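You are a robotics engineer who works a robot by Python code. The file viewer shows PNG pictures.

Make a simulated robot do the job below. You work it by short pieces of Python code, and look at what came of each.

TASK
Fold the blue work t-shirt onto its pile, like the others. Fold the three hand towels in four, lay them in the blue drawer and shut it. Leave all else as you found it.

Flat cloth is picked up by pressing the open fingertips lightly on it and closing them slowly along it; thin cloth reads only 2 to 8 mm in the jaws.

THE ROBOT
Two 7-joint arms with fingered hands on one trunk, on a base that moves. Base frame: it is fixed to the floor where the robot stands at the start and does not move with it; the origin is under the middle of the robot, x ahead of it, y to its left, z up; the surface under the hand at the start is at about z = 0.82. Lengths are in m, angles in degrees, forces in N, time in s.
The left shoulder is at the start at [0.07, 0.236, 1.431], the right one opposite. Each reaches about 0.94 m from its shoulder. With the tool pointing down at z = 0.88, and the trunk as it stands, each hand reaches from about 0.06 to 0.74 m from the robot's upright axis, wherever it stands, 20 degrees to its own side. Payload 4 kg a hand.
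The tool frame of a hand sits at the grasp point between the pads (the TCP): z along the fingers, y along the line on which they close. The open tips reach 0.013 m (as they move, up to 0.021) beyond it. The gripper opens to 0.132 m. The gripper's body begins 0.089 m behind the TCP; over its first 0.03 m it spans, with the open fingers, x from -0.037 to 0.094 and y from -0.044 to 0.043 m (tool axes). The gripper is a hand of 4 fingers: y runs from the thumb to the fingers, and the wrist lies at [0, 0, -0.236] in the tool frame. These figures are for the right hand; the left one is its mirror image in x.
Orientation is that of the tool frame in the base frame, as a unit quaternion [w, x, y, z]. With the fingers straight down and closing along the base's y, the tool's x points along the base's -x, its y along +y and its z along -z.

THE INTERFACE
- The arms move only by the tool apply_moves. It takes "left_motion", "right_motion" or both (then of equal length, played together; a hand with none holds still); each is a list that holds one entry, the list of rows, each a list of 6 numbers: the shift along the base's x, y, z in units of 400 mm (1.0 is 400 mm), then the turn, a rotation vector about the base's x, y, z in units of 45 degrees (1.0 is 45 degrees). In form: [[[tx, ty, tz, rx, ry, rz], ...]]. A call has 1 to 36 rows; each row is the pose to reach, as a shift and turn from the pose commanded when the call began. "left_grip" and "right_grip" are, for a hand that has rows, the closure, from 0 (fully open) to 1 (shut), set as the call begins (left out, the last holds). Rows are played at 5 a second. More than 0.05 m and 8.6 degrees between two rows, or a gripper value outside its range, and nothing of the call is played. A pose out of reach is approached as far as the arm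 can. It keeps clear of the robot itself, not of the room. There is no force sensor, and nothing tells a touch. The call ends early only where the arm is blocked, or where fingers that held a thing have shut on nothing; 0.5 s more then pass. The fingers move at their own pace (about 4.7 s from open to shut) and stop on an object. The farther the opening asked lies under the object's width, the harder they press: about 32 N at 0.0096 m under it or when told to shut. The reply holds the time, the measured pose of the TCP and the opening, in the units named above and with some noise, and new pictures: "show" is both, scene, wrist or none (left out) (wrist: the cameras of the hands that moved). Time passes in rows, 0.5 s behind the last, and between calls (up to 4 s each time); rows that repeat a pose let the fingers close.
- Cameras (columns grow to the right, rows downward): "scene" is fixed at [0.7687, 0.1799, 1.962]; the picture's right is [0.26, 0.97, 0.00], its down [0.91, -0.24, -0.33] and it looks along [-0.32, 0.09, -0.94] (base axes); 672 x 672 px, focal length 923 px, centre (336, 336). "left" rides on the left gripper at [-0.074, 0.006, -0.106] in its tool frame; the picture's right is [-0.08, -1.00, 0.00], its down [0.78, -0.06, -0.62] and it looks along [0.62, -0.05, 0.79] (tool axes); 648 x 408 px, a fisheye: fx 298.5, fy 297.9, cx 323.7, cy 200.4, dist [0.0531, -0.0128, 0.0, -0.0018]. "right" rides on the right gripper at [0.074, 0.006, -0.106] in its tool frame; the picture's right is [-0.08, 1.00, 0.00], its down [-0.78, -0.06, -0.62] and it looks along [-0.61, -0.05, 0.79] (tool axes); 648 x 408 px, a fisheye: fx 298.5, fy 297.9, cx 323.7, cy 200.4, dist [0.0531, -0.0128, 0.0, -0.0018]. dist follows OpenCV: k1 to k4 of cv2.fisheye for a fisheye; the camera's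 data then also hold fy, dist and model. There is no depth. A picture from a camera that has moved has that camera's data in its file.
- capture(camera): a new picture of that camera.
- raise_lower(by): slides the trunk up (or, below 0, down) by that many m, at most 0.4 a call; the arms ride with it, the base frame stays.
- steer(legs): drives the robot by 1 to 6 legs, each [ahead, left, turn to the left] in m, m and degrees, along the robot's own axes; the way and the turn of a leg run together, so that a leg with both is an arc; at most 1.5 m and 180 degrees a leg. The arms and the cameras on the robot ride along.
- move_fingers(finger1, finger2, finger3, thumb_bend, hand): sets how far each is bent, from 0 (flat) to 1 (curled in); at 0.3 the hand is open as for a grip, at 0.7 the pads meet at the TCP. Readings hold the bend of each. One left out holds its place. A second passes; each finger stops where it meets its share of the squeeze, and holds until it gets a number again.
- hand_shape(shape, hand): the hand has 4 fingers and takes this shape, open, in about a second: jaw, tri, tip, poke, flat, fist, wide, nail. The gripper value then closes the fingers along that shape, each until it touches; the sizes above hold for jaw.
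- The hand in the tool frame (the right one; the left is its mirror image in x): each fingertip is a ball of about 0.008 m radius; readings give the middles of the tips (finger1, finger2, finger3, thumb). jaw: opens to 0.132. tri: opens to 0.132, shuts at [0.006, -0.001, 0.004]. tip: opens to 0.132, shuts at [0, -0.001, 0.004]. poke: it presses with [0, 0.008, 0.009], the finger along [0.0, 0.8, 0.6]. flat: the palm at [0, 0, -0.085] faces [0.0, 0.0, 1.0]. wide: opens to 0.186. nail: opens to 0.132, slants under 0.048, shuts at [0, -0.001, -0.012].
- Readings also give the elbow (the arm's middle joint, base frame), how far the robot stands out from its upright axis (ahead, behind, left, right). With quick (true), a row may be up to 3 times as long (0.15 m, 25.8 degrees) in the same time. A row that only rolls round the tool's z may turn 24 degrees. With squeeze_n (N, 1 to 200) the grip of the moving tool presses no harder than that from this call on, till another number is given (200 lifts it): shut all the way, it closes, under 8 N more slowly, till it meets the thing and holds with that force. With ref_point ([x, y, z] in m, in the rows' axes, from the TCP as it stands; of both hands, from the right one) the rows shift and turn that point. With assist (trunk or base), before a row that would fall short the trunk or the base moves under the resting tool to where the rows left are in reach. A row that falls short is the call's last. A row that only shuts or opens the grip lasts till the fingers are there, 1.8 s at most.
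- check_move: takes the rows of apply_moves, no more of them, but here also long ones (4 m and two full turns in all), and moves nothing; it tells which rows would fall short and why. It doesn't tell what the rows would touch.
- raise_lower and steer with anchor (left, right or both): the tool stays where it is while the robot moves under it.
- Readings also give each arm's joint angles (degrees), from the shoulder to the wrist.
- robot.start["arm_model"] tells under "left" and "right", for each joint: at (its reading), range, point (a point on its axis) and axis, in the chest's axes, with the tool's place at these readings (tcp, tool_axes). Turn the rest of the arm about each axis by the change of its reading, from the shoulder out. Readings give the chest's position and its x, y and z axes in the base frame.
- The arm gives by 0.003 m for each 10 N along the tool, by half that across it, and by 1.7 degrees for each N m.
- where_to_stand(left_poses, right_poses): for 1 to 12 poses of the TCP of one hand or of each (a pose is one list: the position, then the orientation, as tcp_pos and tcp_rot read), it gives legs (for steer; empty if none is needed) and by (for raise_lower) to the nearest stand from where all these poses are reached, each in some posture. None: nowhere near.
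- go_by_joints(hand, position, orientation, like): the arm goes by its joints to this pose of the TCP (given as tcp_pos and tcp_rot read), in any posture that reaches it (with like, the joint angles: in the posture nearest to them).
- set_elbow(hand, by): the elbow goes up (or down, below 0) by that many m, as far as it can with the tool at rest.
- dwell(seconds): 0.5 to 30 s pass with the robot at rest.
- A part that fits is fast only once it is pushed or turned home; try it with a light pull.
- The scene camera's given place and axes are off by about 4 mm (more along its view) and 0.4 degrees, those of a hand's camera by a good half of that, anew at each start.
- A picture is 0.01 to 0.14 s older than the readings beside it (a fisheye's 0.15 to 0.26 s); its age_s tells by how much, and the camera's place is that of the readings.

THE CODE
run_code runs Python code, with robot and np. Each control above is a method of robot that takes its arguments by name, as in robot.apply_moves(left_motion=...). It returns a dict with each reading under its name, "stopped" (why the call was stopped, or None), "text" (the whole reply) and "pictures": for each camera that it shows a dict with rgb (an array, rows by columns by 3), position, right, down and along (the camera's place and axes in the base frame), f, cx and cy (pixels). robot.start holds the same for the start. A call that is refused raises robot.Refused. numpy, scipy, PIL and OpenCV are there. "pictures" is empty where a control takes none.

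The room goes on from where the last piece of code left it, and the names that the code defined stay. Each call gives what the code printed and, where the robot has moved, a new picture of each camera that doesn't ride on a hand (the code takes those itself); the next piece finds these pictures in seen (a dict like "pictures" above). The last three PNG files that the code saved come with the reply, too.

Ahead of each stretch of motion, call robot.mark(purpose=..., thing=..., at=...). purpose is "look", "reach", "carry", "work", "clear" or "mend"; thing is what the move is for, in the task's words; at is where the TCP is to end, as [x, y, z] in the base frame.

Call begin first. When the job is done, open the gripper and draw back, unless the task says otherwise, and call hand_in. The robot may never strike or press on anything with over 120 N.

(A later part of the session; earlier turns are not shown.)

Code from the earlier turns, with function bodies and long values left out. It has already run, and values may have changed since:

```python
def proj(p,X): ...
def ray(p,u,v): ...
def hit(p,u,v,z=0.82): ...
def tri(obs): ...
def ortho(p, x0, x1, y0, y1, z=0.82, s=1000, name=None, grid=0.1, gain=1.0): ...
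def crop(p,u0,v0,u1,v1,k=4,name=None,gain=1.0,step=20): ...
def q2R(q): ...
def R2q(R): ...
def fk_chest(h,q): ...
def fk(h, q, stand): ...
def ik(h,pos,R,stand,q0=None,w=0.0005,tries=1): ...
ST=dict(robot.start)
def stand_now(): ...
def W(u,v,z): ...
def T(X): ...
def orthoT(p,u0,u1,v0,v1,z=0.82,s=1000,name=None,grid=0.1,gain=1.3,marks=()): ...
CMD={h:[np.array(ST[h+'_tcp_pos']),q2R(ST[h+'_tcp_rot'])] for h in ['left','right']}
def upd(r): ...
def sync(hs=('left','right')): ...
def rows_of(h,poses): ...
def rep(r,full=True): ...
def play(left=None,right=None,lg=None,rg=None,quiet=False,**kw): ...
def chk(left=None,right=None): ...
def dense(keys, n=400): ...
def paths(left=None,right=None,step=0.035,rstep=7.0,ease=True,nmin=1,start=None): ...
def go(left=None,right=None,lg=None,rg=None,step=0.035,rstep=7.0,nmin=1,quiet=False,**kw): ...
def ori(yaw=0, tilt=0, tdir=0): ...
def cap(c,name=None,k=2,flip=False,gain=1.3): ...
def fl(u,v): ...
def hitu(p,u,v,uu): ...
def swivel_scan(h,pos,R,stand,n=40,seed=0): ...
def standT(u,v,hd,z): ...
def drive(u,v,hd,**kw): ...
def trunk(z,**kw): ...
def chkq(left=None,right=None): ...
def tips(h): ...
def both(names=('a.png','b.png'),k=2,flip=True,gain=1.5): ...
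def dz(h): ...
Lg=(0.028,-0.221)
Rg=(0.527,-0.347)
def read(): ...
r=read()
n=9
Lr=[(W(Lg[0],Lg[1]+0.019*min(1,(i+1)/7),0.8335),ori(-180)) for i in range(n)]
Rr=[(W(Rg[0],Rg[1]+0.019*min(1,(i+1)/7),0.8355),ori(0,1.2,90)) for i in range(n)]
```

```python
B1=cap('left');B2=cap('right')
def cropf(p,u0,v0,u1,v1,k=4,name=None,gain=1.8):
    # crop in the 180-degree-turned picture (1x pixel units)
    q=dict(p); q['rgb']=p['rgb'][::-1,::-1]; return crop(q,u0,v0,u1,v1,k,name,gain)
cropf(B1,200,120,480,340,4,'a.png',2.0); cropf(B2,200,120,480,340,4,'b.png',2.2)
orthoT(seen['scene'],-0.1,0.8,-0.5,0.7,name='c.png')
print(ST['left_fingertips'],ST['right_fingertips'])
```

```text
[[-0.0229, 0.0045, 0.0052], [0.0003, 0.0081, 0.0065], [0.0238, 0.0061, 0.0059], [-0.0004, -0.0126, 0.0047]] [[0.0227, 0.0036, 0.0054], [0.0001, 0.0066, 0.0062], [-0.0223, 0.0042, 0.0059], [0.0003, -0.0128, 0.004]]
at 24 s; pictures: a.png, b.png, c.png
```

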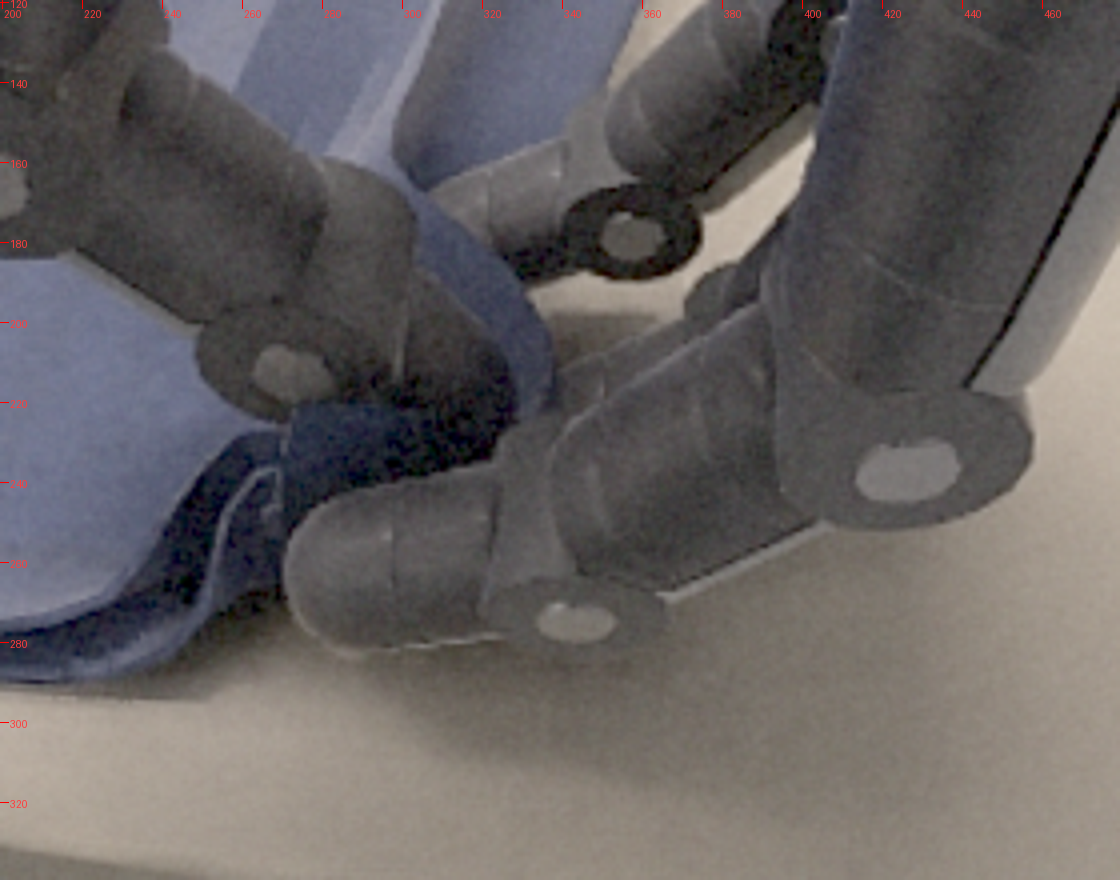

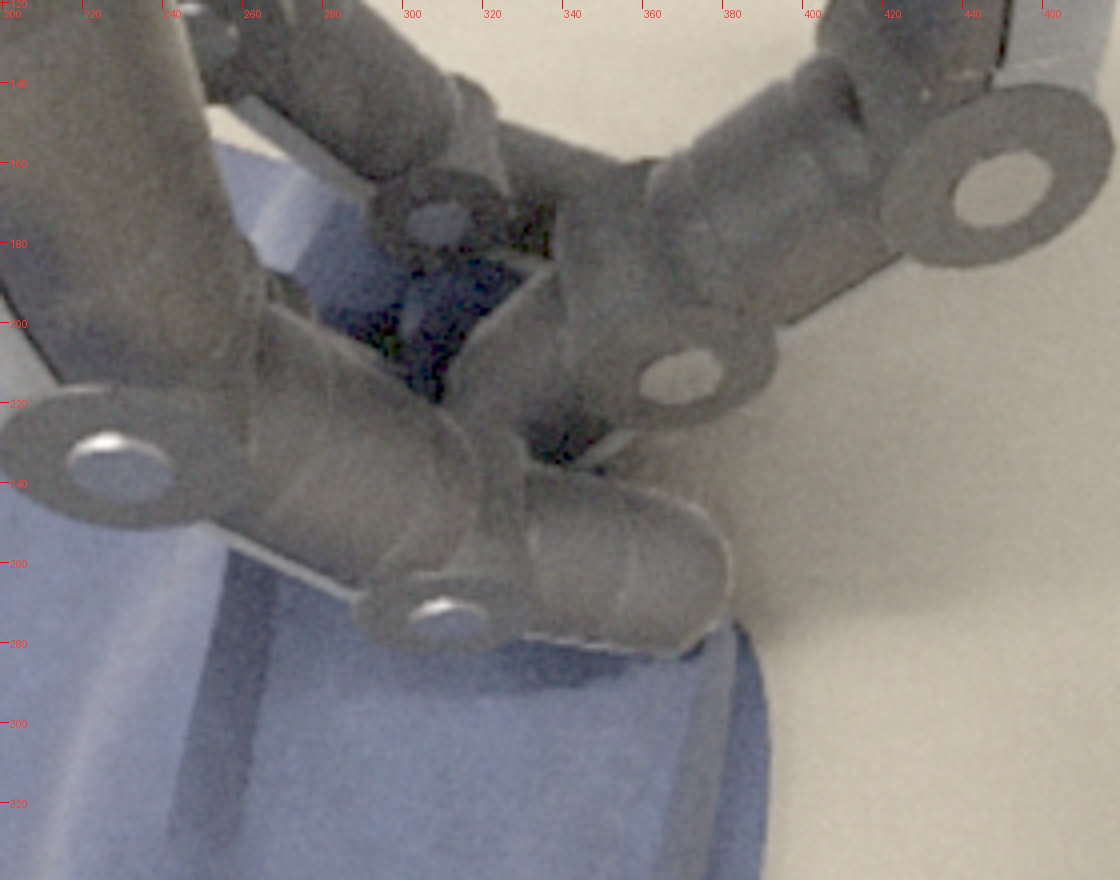

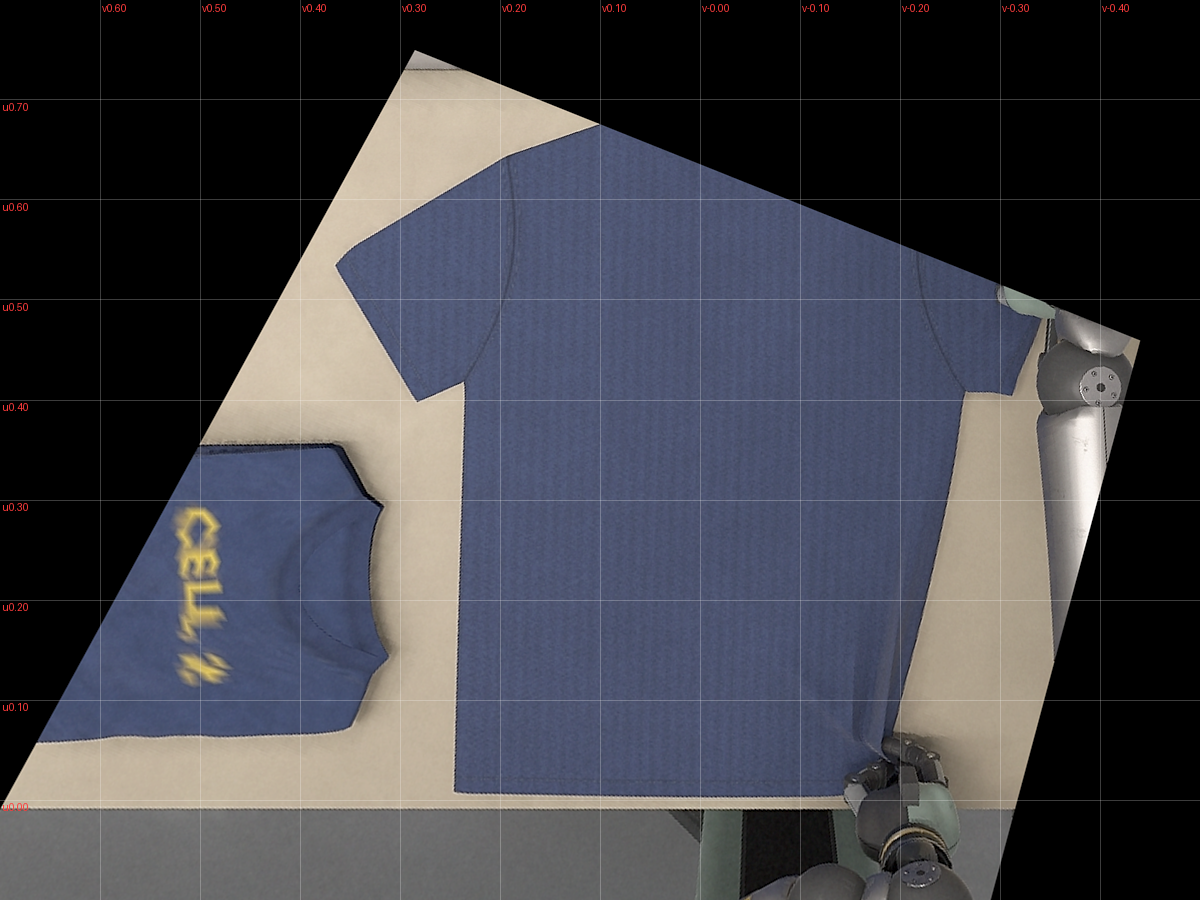

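```python
def pp(u,v,z,R):  # TCP pose for a pinch point
    return (W(u,v,z)-R.apply([0,0,0.005]),R)
Lk1=[pp(0.028,-0.195,0.850,ori(-180,3,-90)),pp(0.028,-0.175,0.868,ori(-180,9,-90)),pp(0.028,-0.152,0.877,ori(-180,16,-90))]
Rk1=[pp(0.527,-0.29,0.88,ori(0,4,0)),pp(0.527,-0.23,0.94,ori(0,11,0)),pp(0.527,-0.17,0.98,ori(0,18,0))]
Lk2=[pp(0.028,-0.135,0.870,ori(-180,25,-90)),pp(0.028,-0.122,0.857,ori(-180,31,-90)),pp(0.028,-0.113,0.843,ori(-180,35,-90))]
Rk2=[pp(0.527,-0.11,0.945,ori(0,24,0)),pp(0.527,-0.05,0.893,ori(0,29,0)),pp(0.527,0.0,0.848,ori(0,33,0))]
o=paths(Lk1+Lk2,Rk1+Rk2,step=0.025); print(chkq(o['left'],o['right']))
robot.mark(purpose='work',thing='blue work t-shirt: fold the right side in',at=[float(x) for x in Rk2[-1][0]])
go(Lk1,Rk1,step=0.022)
B1,B2=both()
```

```text
left hand would fall short: row 16, 17, 18, 19 (row 16: the arm would meet the robot's body; short by 0.006 m and 2.0 degrees; another posture of the arm reaches the last pose; with assist the robot looks for a place from which the rows are in reach)
t=27.3 stopped=None
 L uvz=[ 0.0286 -0.1507  0.8822] err_mm=[ 0.6 -0.1  0.4] 0.4deg w=0.0 q=[-26.8, 6.2, -42.6, 130.0, -17.9, -95.5, -32.7] elb=[-0.23  0.15  1.04]
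 R uvz=[ 0.5246 -0.1706  0.9863] err_mm=[-0.9 -0.6  1.5] 0.3deg w=0.0 q=[36.8, -5.9, -22.9, 76.5, 19.1, -96.5, -85.6] elb=[ 0.13 -0.29  1.1 ]
 base=[0.0205, 0.0577, 6.7] chest z=1.3601 out=[0.72, 0.29, 0.34, 0.3]
at 28 s; pictures: scene, a.png, b.png
```

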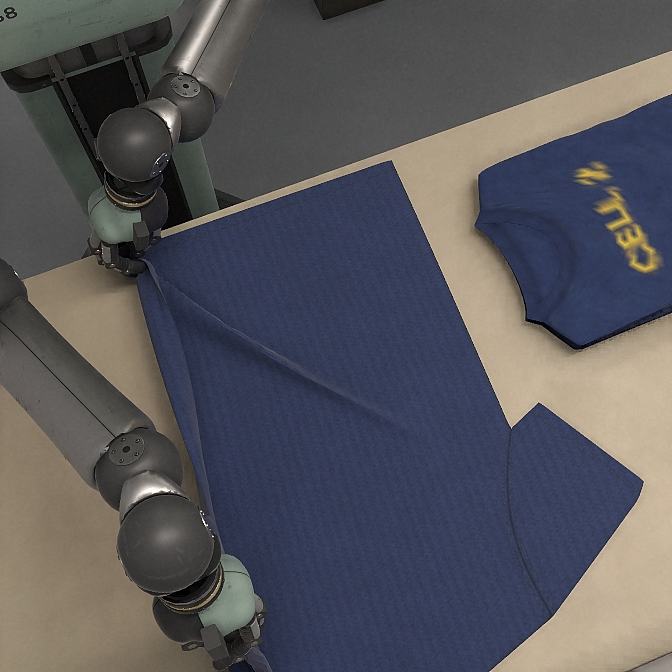

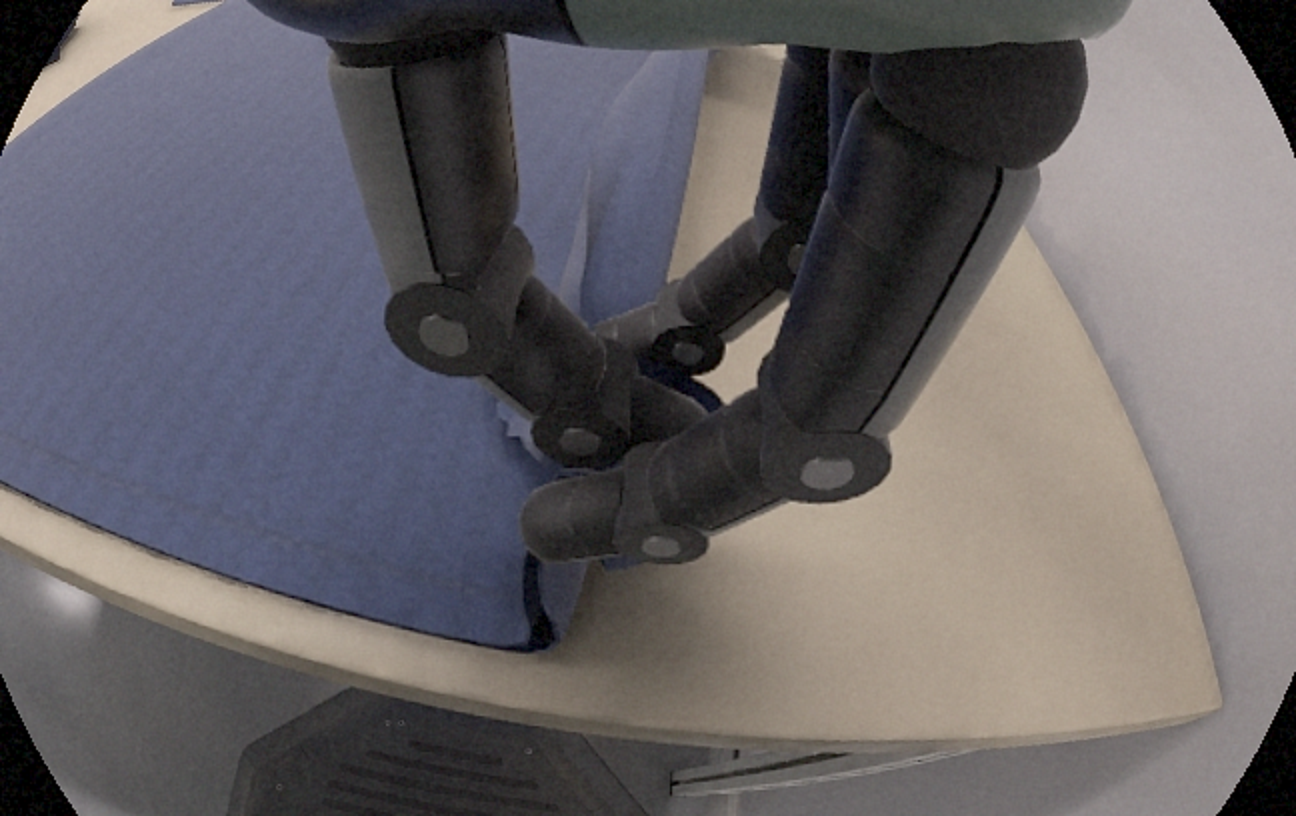

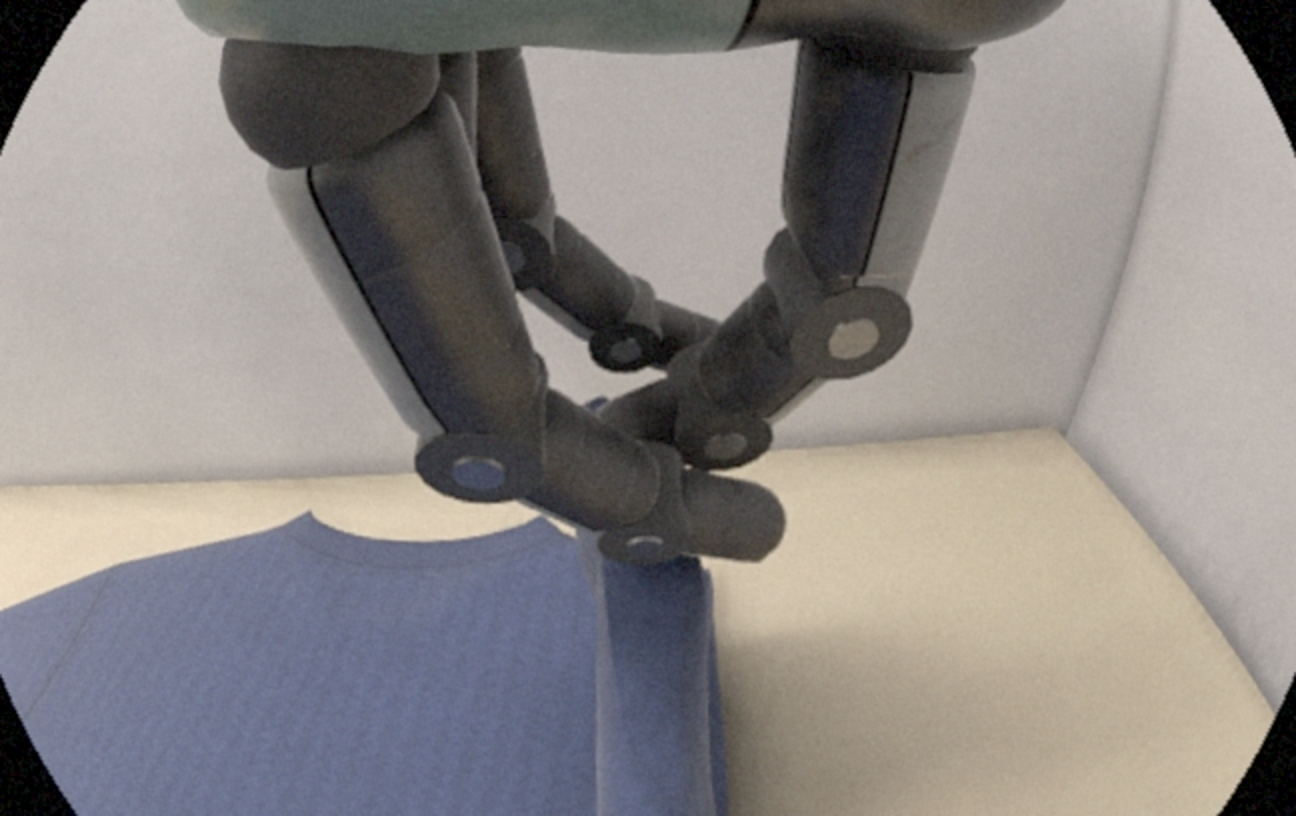

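```python
print(tips('left').round(4),tips('right').round(4),ST['left_fingertips'],ST['right_fingertips'],ST['left_bend'])
print('hem fold',T(hit(B1,*fl(553,645),0.825)))
print('collar',T(hit(B2,*fl(311,513),0.825)),T(hit(B2,*fl(543,517),0.825)))
orthoT(seen['scene'],-0.1,0.8,-0.5,0.5,name='c.png',s=1200)
for t,td in [(35,-90),(28,-90),(22,-90),(30,-110),(30,-120)]:
    Lk2=[pp(0.028,-0.135,0.870,ori(-180,16+(t-16)*.4,td)),pp(0.028,-0.122,0.857,ori(-180,16+(t-16)*.75,td)),pp(0.028,-0.113,0.843,ori(-180,t,td))]
    o=paths(Lk2,Rk2,step=0.022); print(t,td,chkq(o['left'],o['right']))
```

```text
[[ 0.0052 -0.1352  0.8809]
 [ 0.0288 -0.1687  0.877 ]
 [ 0.0519 -0.1391  0.88  ]
 [ 0.0285 -0.1553  0.8849]] [[ 0.5021 -0.1871  0.9819]
 [ 0.5277 -0.1522  0.9754]
 [ 0.5456 -0.1857  0.9964]
 [ 0.5241 -0.1657  0.9872]] [[-0.0234, -0.0152, -0.003], [0.0003, 0.0159, 0.0099], [0.0233, -0.0119, -0.001], [0.0, 0.0051, -0.0014]] [[0.0228, -0.0164, -0.0027], [0.0003, 0.0184, 0.0113], [-0.023, -0.0152, -0.0032], [0.0002, 0.0049, -0.001]] [0.8, 0.63, 0.79, 0.88]
hem fold [-0.00144175 -0.14309956  0.825     ]
collar [0.68504179 0.03567704 0.825     ] [ 0.67470629 -0.1174866   0.825     ]
35 -90 left hand would fall short: row 7, 8, 9, 10, 11 (row 7: the arm would meet the robot's body; short by 0.005 m and 2.0 degrees; another posture of the arm reaches the last pose; with assist the robot looks for a place from which the rows are in reach)
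28 -90 left hand would fall short: row 10, 11 (row 10: the arm would meet the robot's body; short by 0.006 m and 1.0 degrees; another posture of the arm reaches the last pose; with assist the robot looks for a place from which the rows are in reach)
22 -90 every row is in reach
30 -110 every row is in reach
30 -120 every row is in reach
at 28 s; pictures: scene, c.png
```

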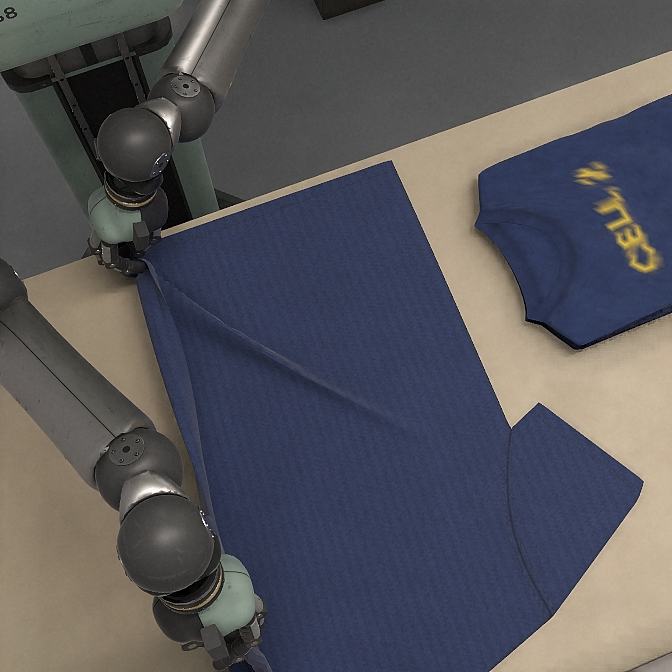

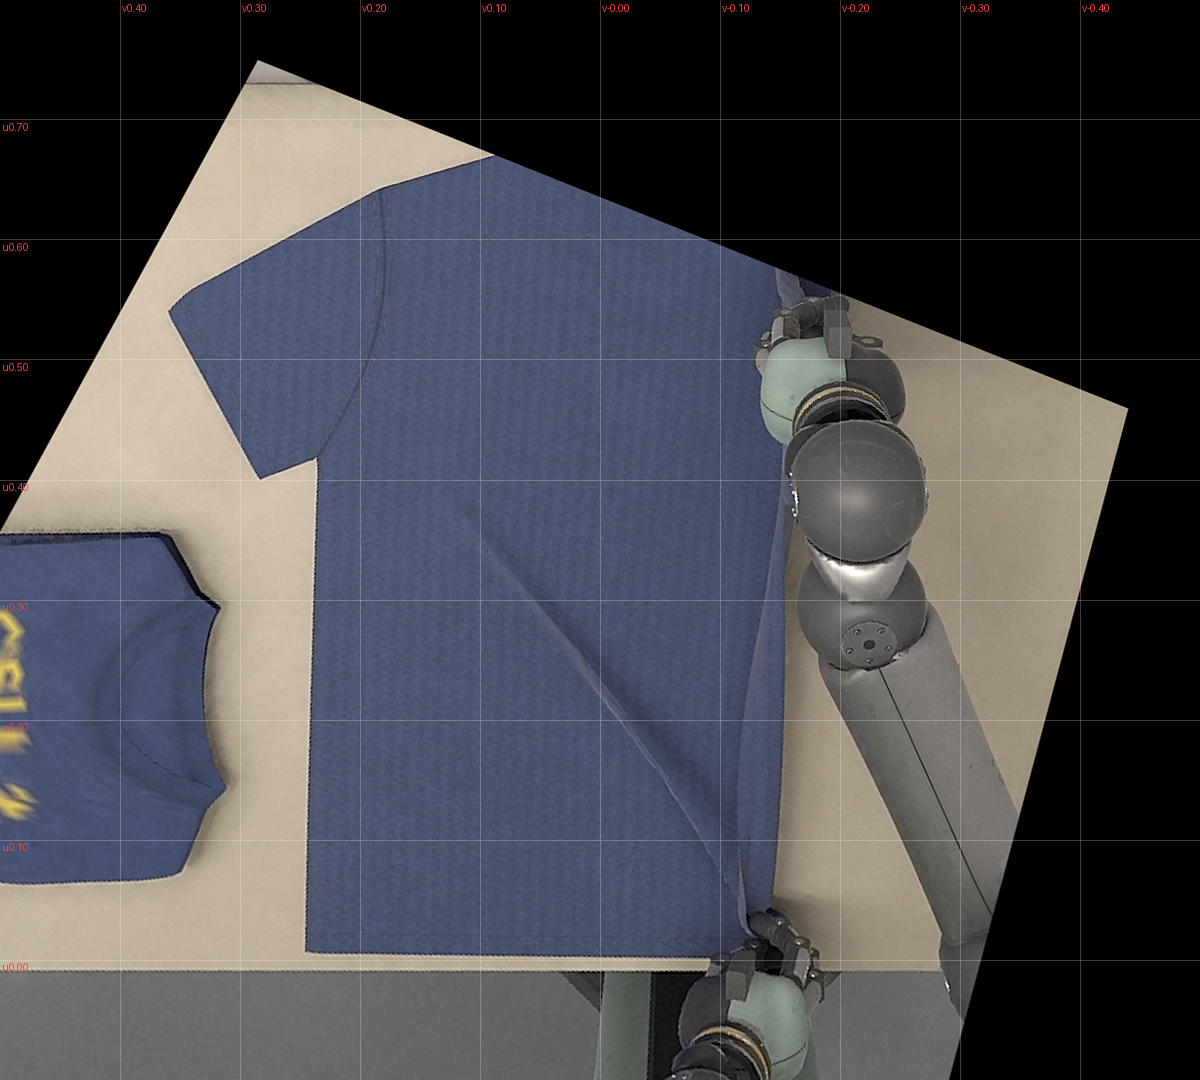

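```python
Lk2=[pp(0.026,-0.133,0.870,ori(-180,22,-100)),pp(0.026,-0.118,0.857,ori(-180,27,-108)),pp(0.026,-0.106,0.845,ori(-180,30,-110))]
Rk2=[pp(0.527,-0.115,0.945,ori(0,23,0)),pp(0.527,-0.058,0.893,ori(0,28,0)),pp(0.527,-0.012,0.852,ori(0,31,0))]
o=paths(Lk2,Rk2,step=0.022); c=chkq(o['left'],o['right']); print(c)
if 'every' in c:
    go(Lk2,Rk2,step=0.022)
    B1,B2=both()
    orthoT(cap('scene'),-0.1,0.8,-0.5,0.5,name='c.png',s=1200)
```

```text
every row is in reach
t=33.1 stopped=None
 L uvz=[ 0.0267 -0.1037  0.849 ] err_mm=[-0.1 -0.  -0.3] 0.3deg w=0.0 q=[-32.9, -5.7, -31.2, 125.9, 53.2, -101.2, -118.4] elb=[-0.26  0.08  1.06]
 R uvz=[ 0.5237 -0.0126  0.8571] err_mm=[-0.7 -0.6  0.8] 0.2deg w=0.0 q=[40.3, -10.0, -50.1, 50.9, -1.6, -64.2, -37.7] elb=[ 0.14 -0.25  1.12]
 base=[0.0205, 0.0577, 6.7] chest z=1.3604 out=[0.72, 0.29, 0.3, 0.3]
at 33 s; pictures: scene, a.png, b.png, c.png
```

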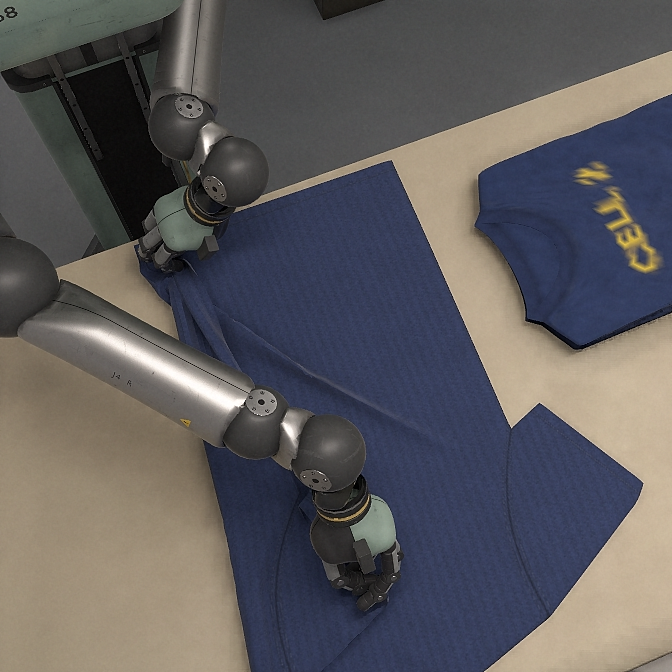

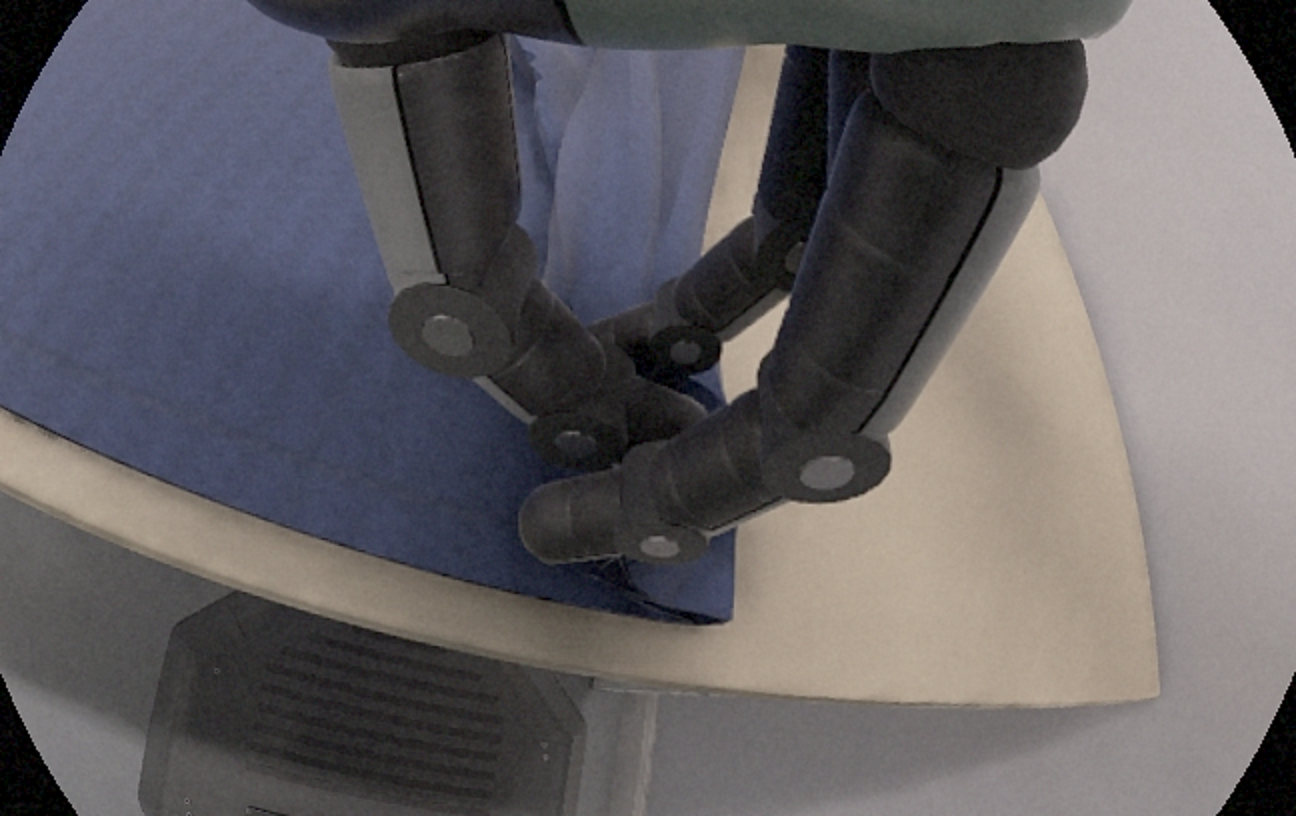

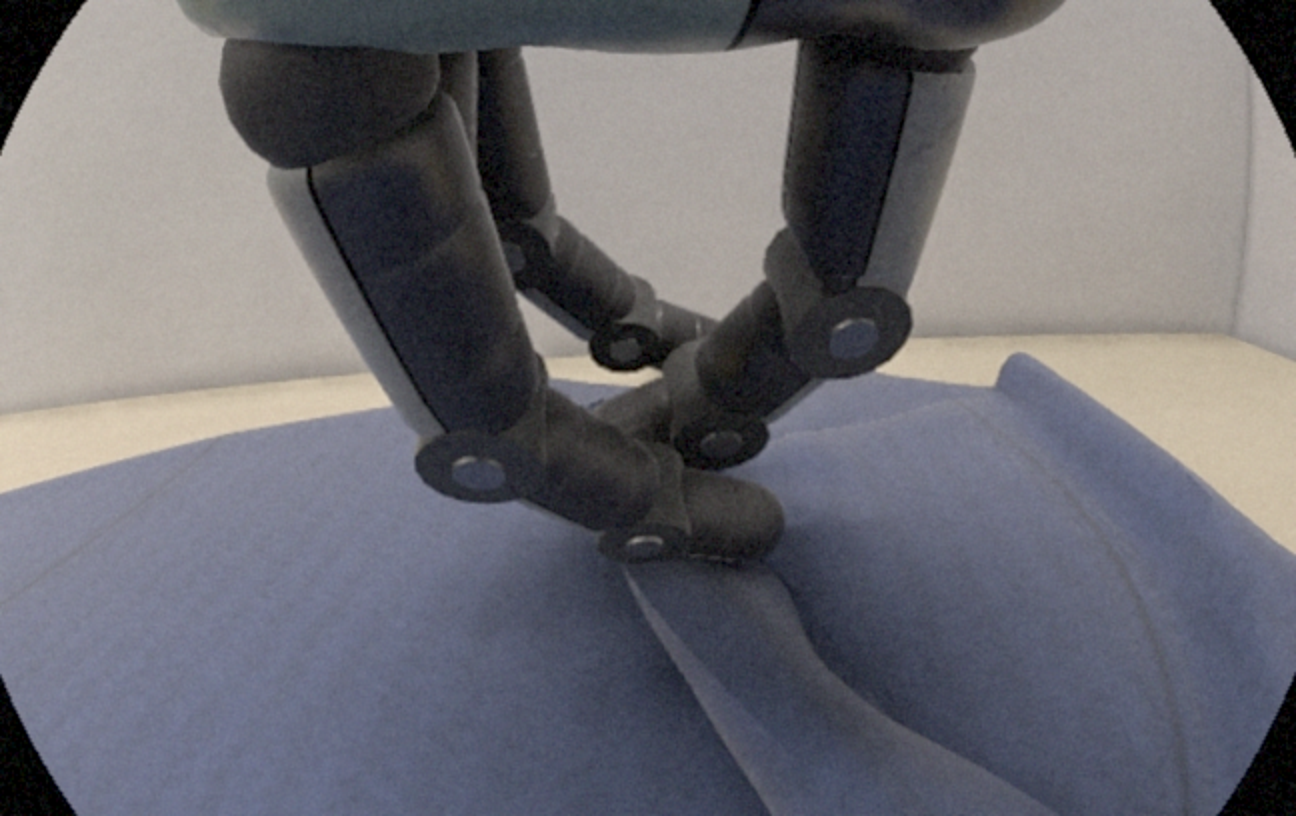

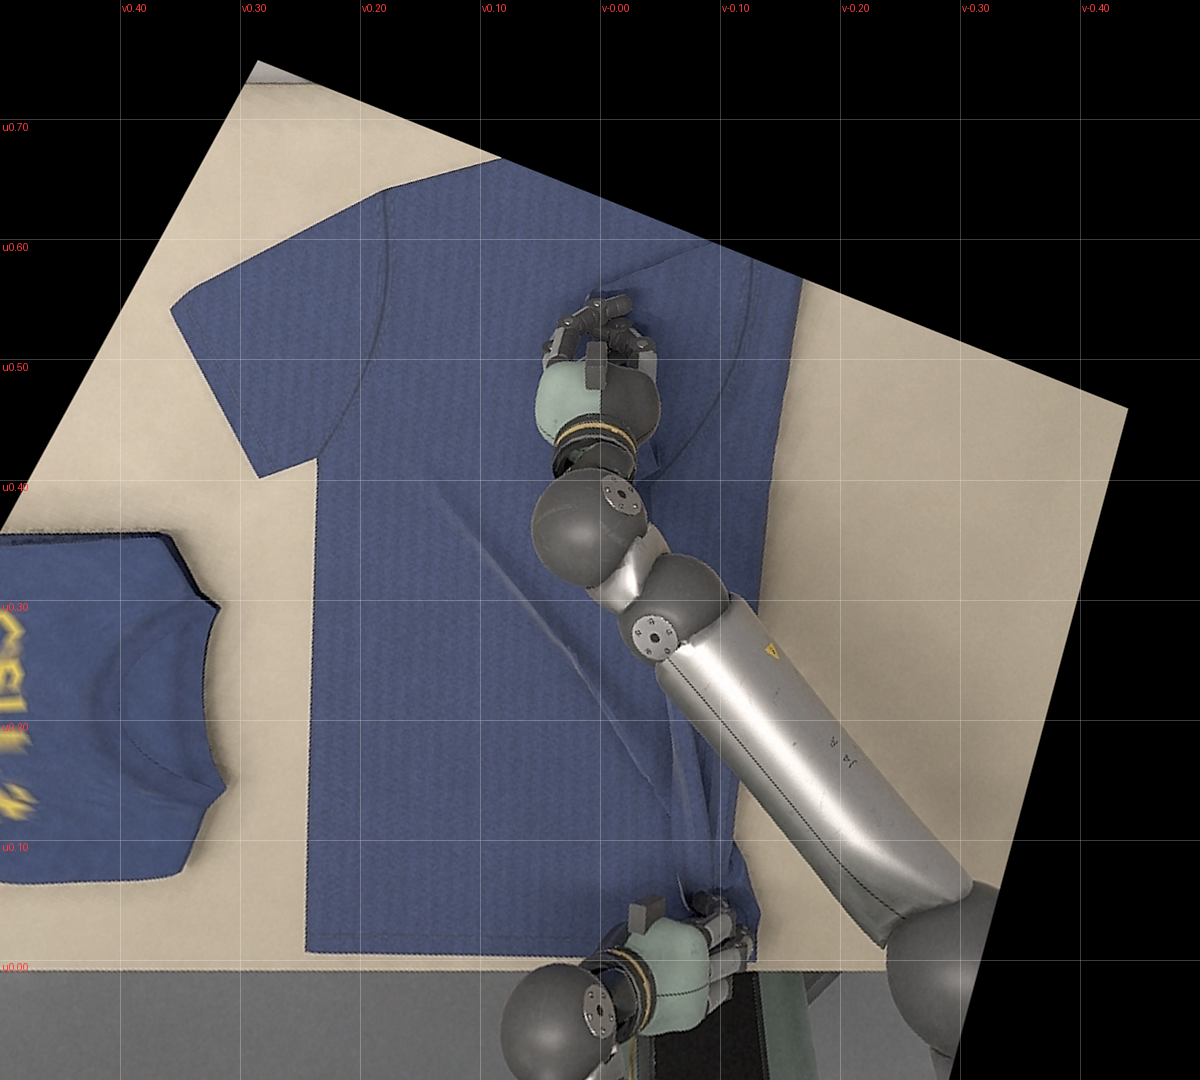

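```python
RL=ori(-180,30,-110); RR=ori(0,31,0)
go([pp(0.022,-0.125,0.843,RL)],[pp(0.53,-0.012,0.848,RR)],step=0.008,quiet=True)
robot.mark(purpose='clear',thing='blue work t-shirt',at=[float(x) for x in W(0.48,0.03,0.92)])
Lr=[pp(0.022,-0.125+0.002*i,0.843+0.0012*i,RL) for i in range(1,9)]
Rr=[pp(0.53,-0.012+0.002*i,0.848+0.001*i,RR) for i in range(1,9)]
play(Lr,Rr,lg=0.62,rg=0.62,quiet=True)
go([pp(0.04,-0.09,0.885,ori(-180,24,-110)),pp(0.08,-0.07,0.91,ori(-180,15,-110))],[pp(0.52,0.02,0.89,ori(0,28,0)),pp(0.50,0.035,0.92,ori(0,24,0))],step=0.025)
B1,B2=both()
orthoT(cap('scene'),-0.1,0.8,-0.5,0.5,name='c.png',s=1200)
```

```text
t=38.8 stopped=None
 L uvz=[ 0.0806 -0.0689  0.9144] err_mm=[ 0.2 -0.1 -0.4] 0.1deg w=0.0492 q=[-11.7, 15.0, -47.6, 134.8, 38.5, -112.8, -75.9] elb=[-0.15  0.2   1.02]
 R uvz=[0.4978 0.0342 0.9253] err_mm=[-0.2 -0.8  0.7] 0.2deg w=0.0498 q=[46.4, -15.2, -44.1, 51.9, -24.4, -77.1, -20.4] elb=[ 0.16 -0.23  1.15]
 base=[0.0205, 0.0577, 6.7] chest z=1.3606 out=[0.7, 0.29, 0.39, 0.3]
at 39 s; pictures: scene, a.png, b.png, c.png
```

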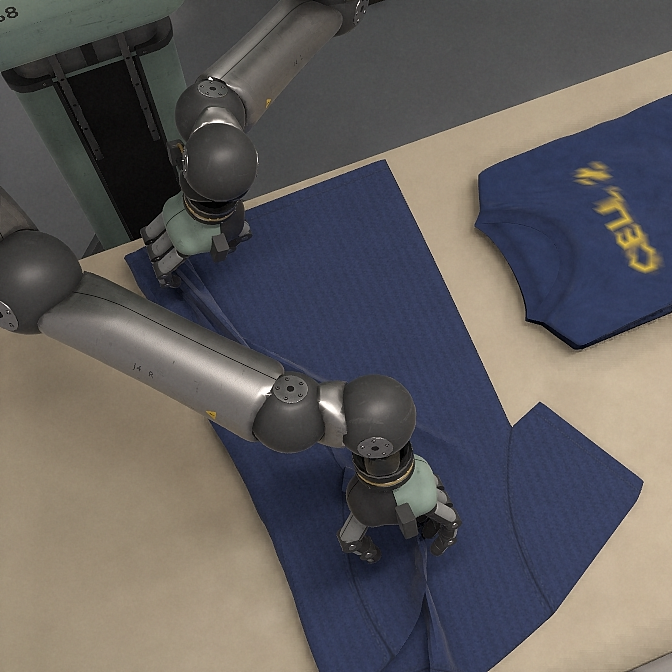

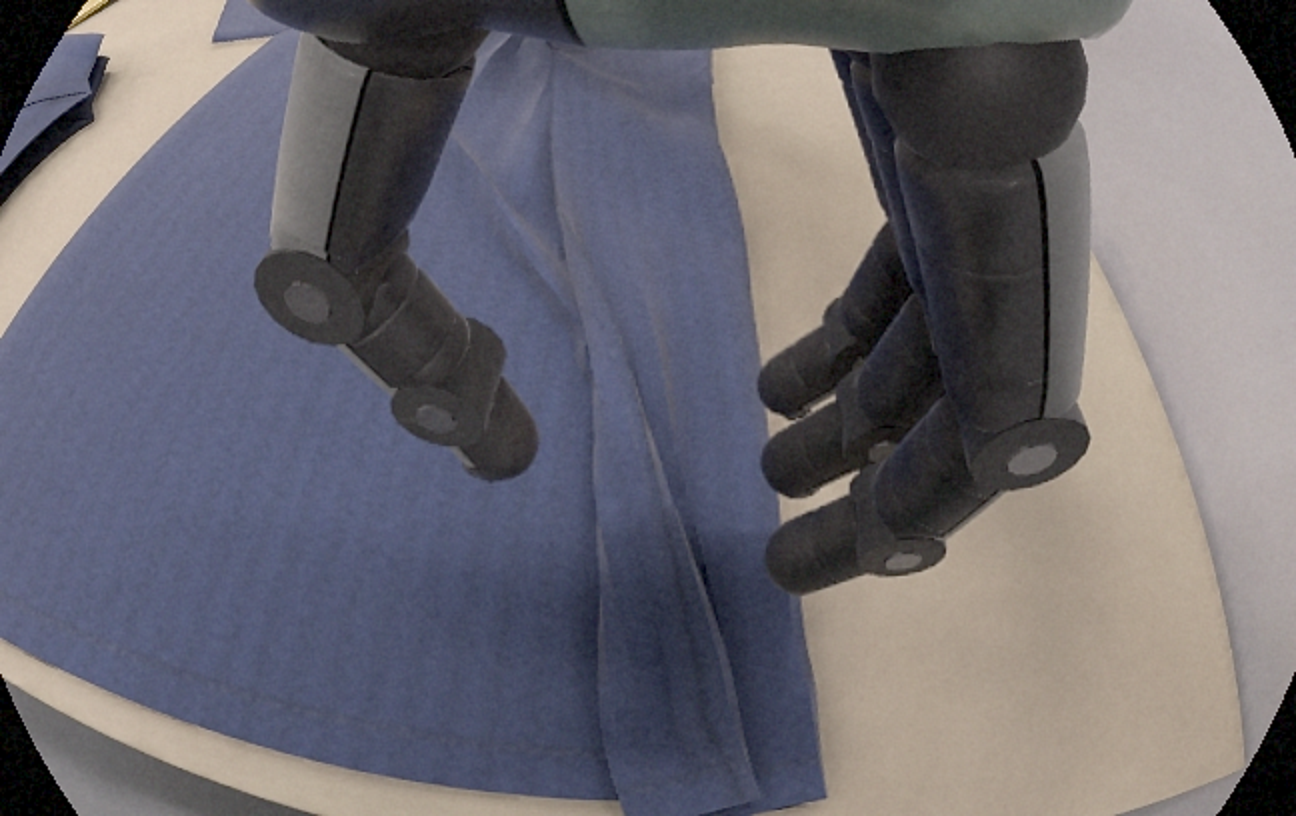

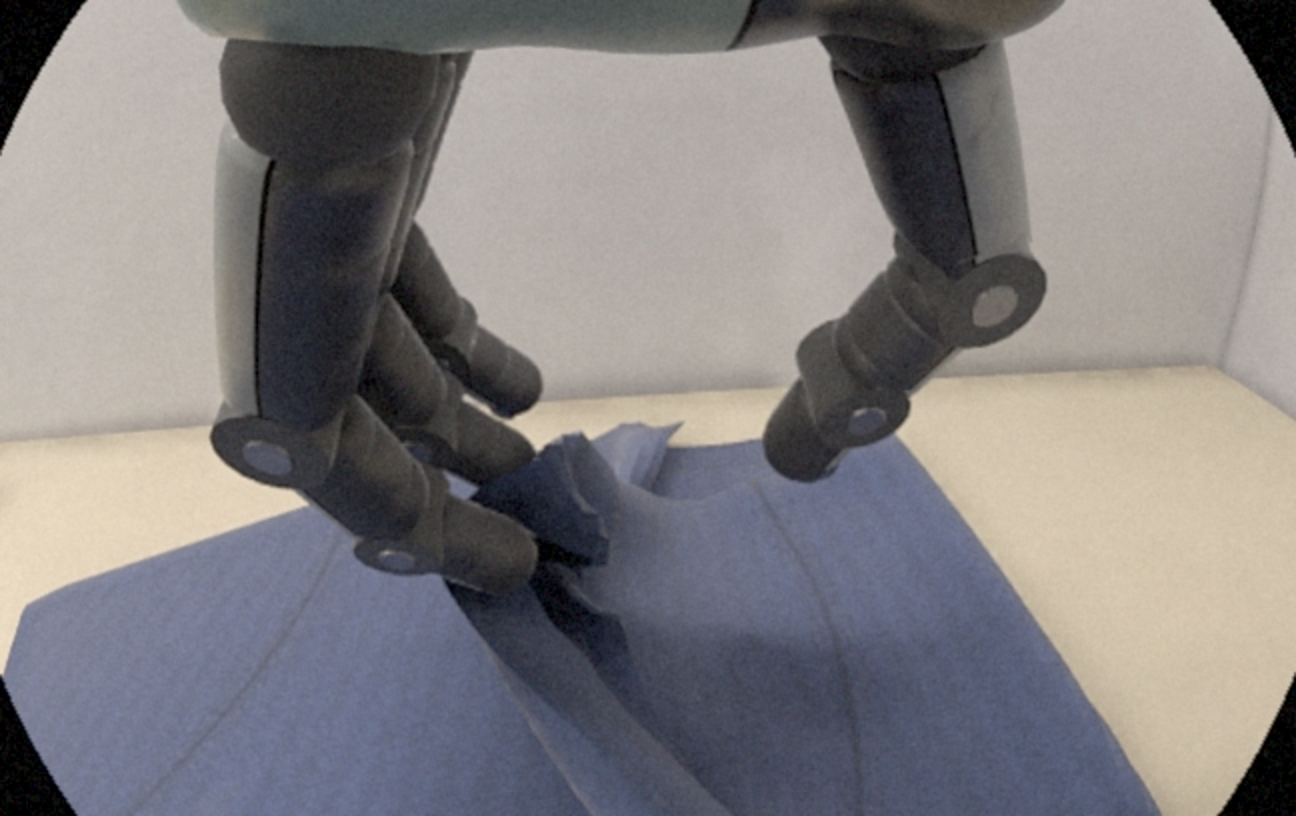

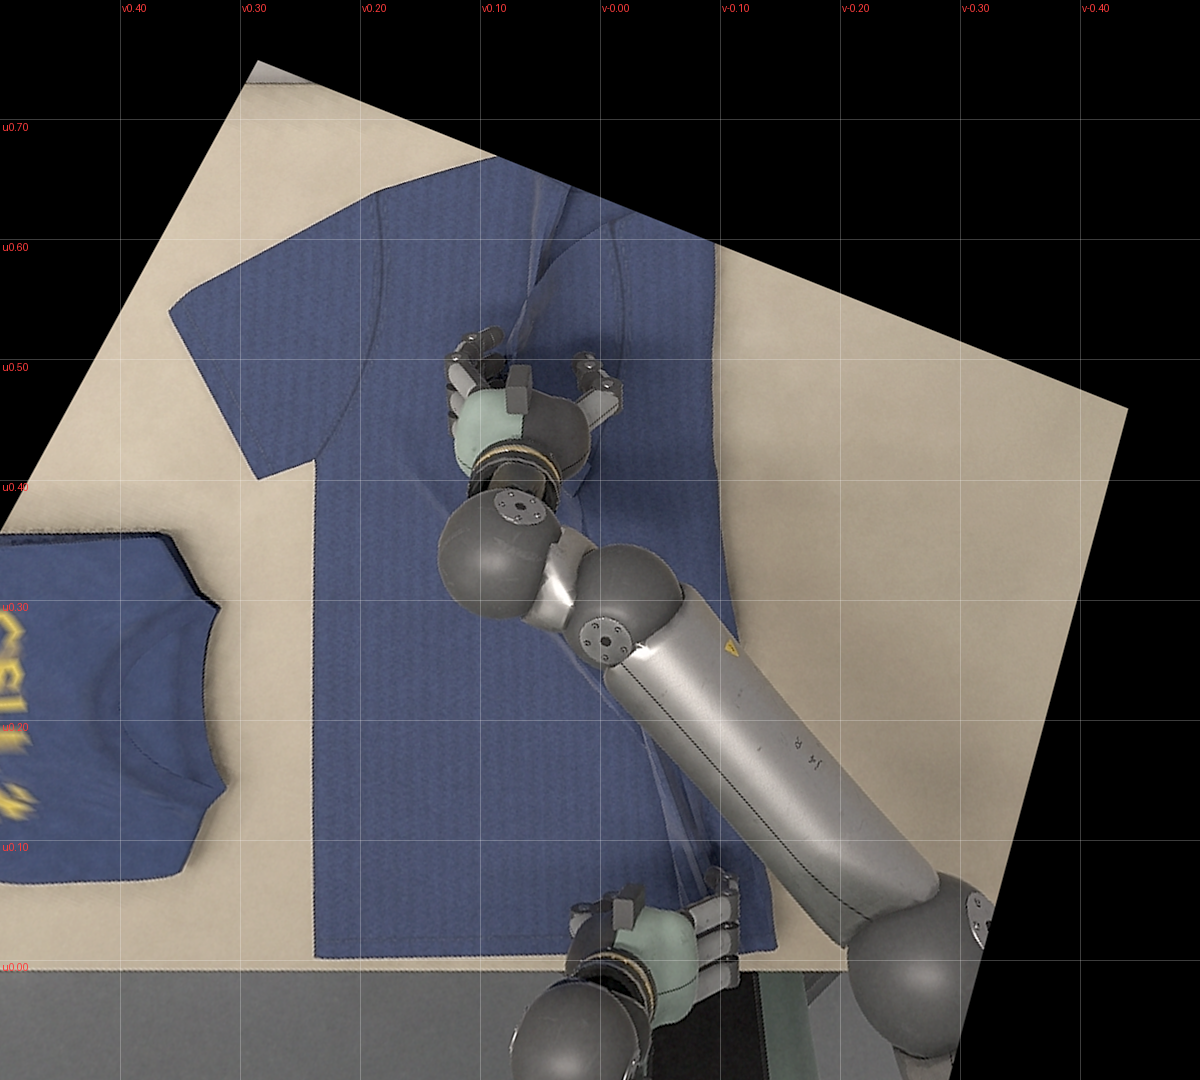

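```python
cropf(B2,160,160,400,360,5,'a.png',2.2)
Sx=cap('scene'); crop(Sx,300,440,520,672,5,'b.png',2.0)
print(tips('right').round(4),ST['right_fingertips'],ST['right_bend'])
X,e=tri([(B2,*fl(683,423)),(Sx,440,668)]); print(T(X),e)
print(T(hit(B2,*fl(683,423),0.825)),T(hit(B2,*fl(895,436),0.825)),T(hit(B2,*fl(640,424),0.825)))
```

```text
[[ 0.4789  0.0669  0.9118]
 [ 0.4994  0.0674  0.9212]
 [ 0.5207  0.067   0.9304]
 [ 0.5002 -0.0012  0.9213]] [[0.0226, 0.0328, 0.0047], [0.0, 0.0332, 0.0044], [-0.0232, 0.0327, 0.0047], [-0.0005, -0.0354, 0.0047]] [0.55, 0.55, 0.55, 0.55]
[0.64246417 0.02106969 0.85221883] [array([13. ,  1.5]), array([-11.1,   2.4])]
[0.68648356 0.00292441 0.825     ] [ 0.65630967 -0.11554252  0.825     ] [0.68828258 0.02764272 0.825     ]
at 39 s; pictures: a.png, b.png
```

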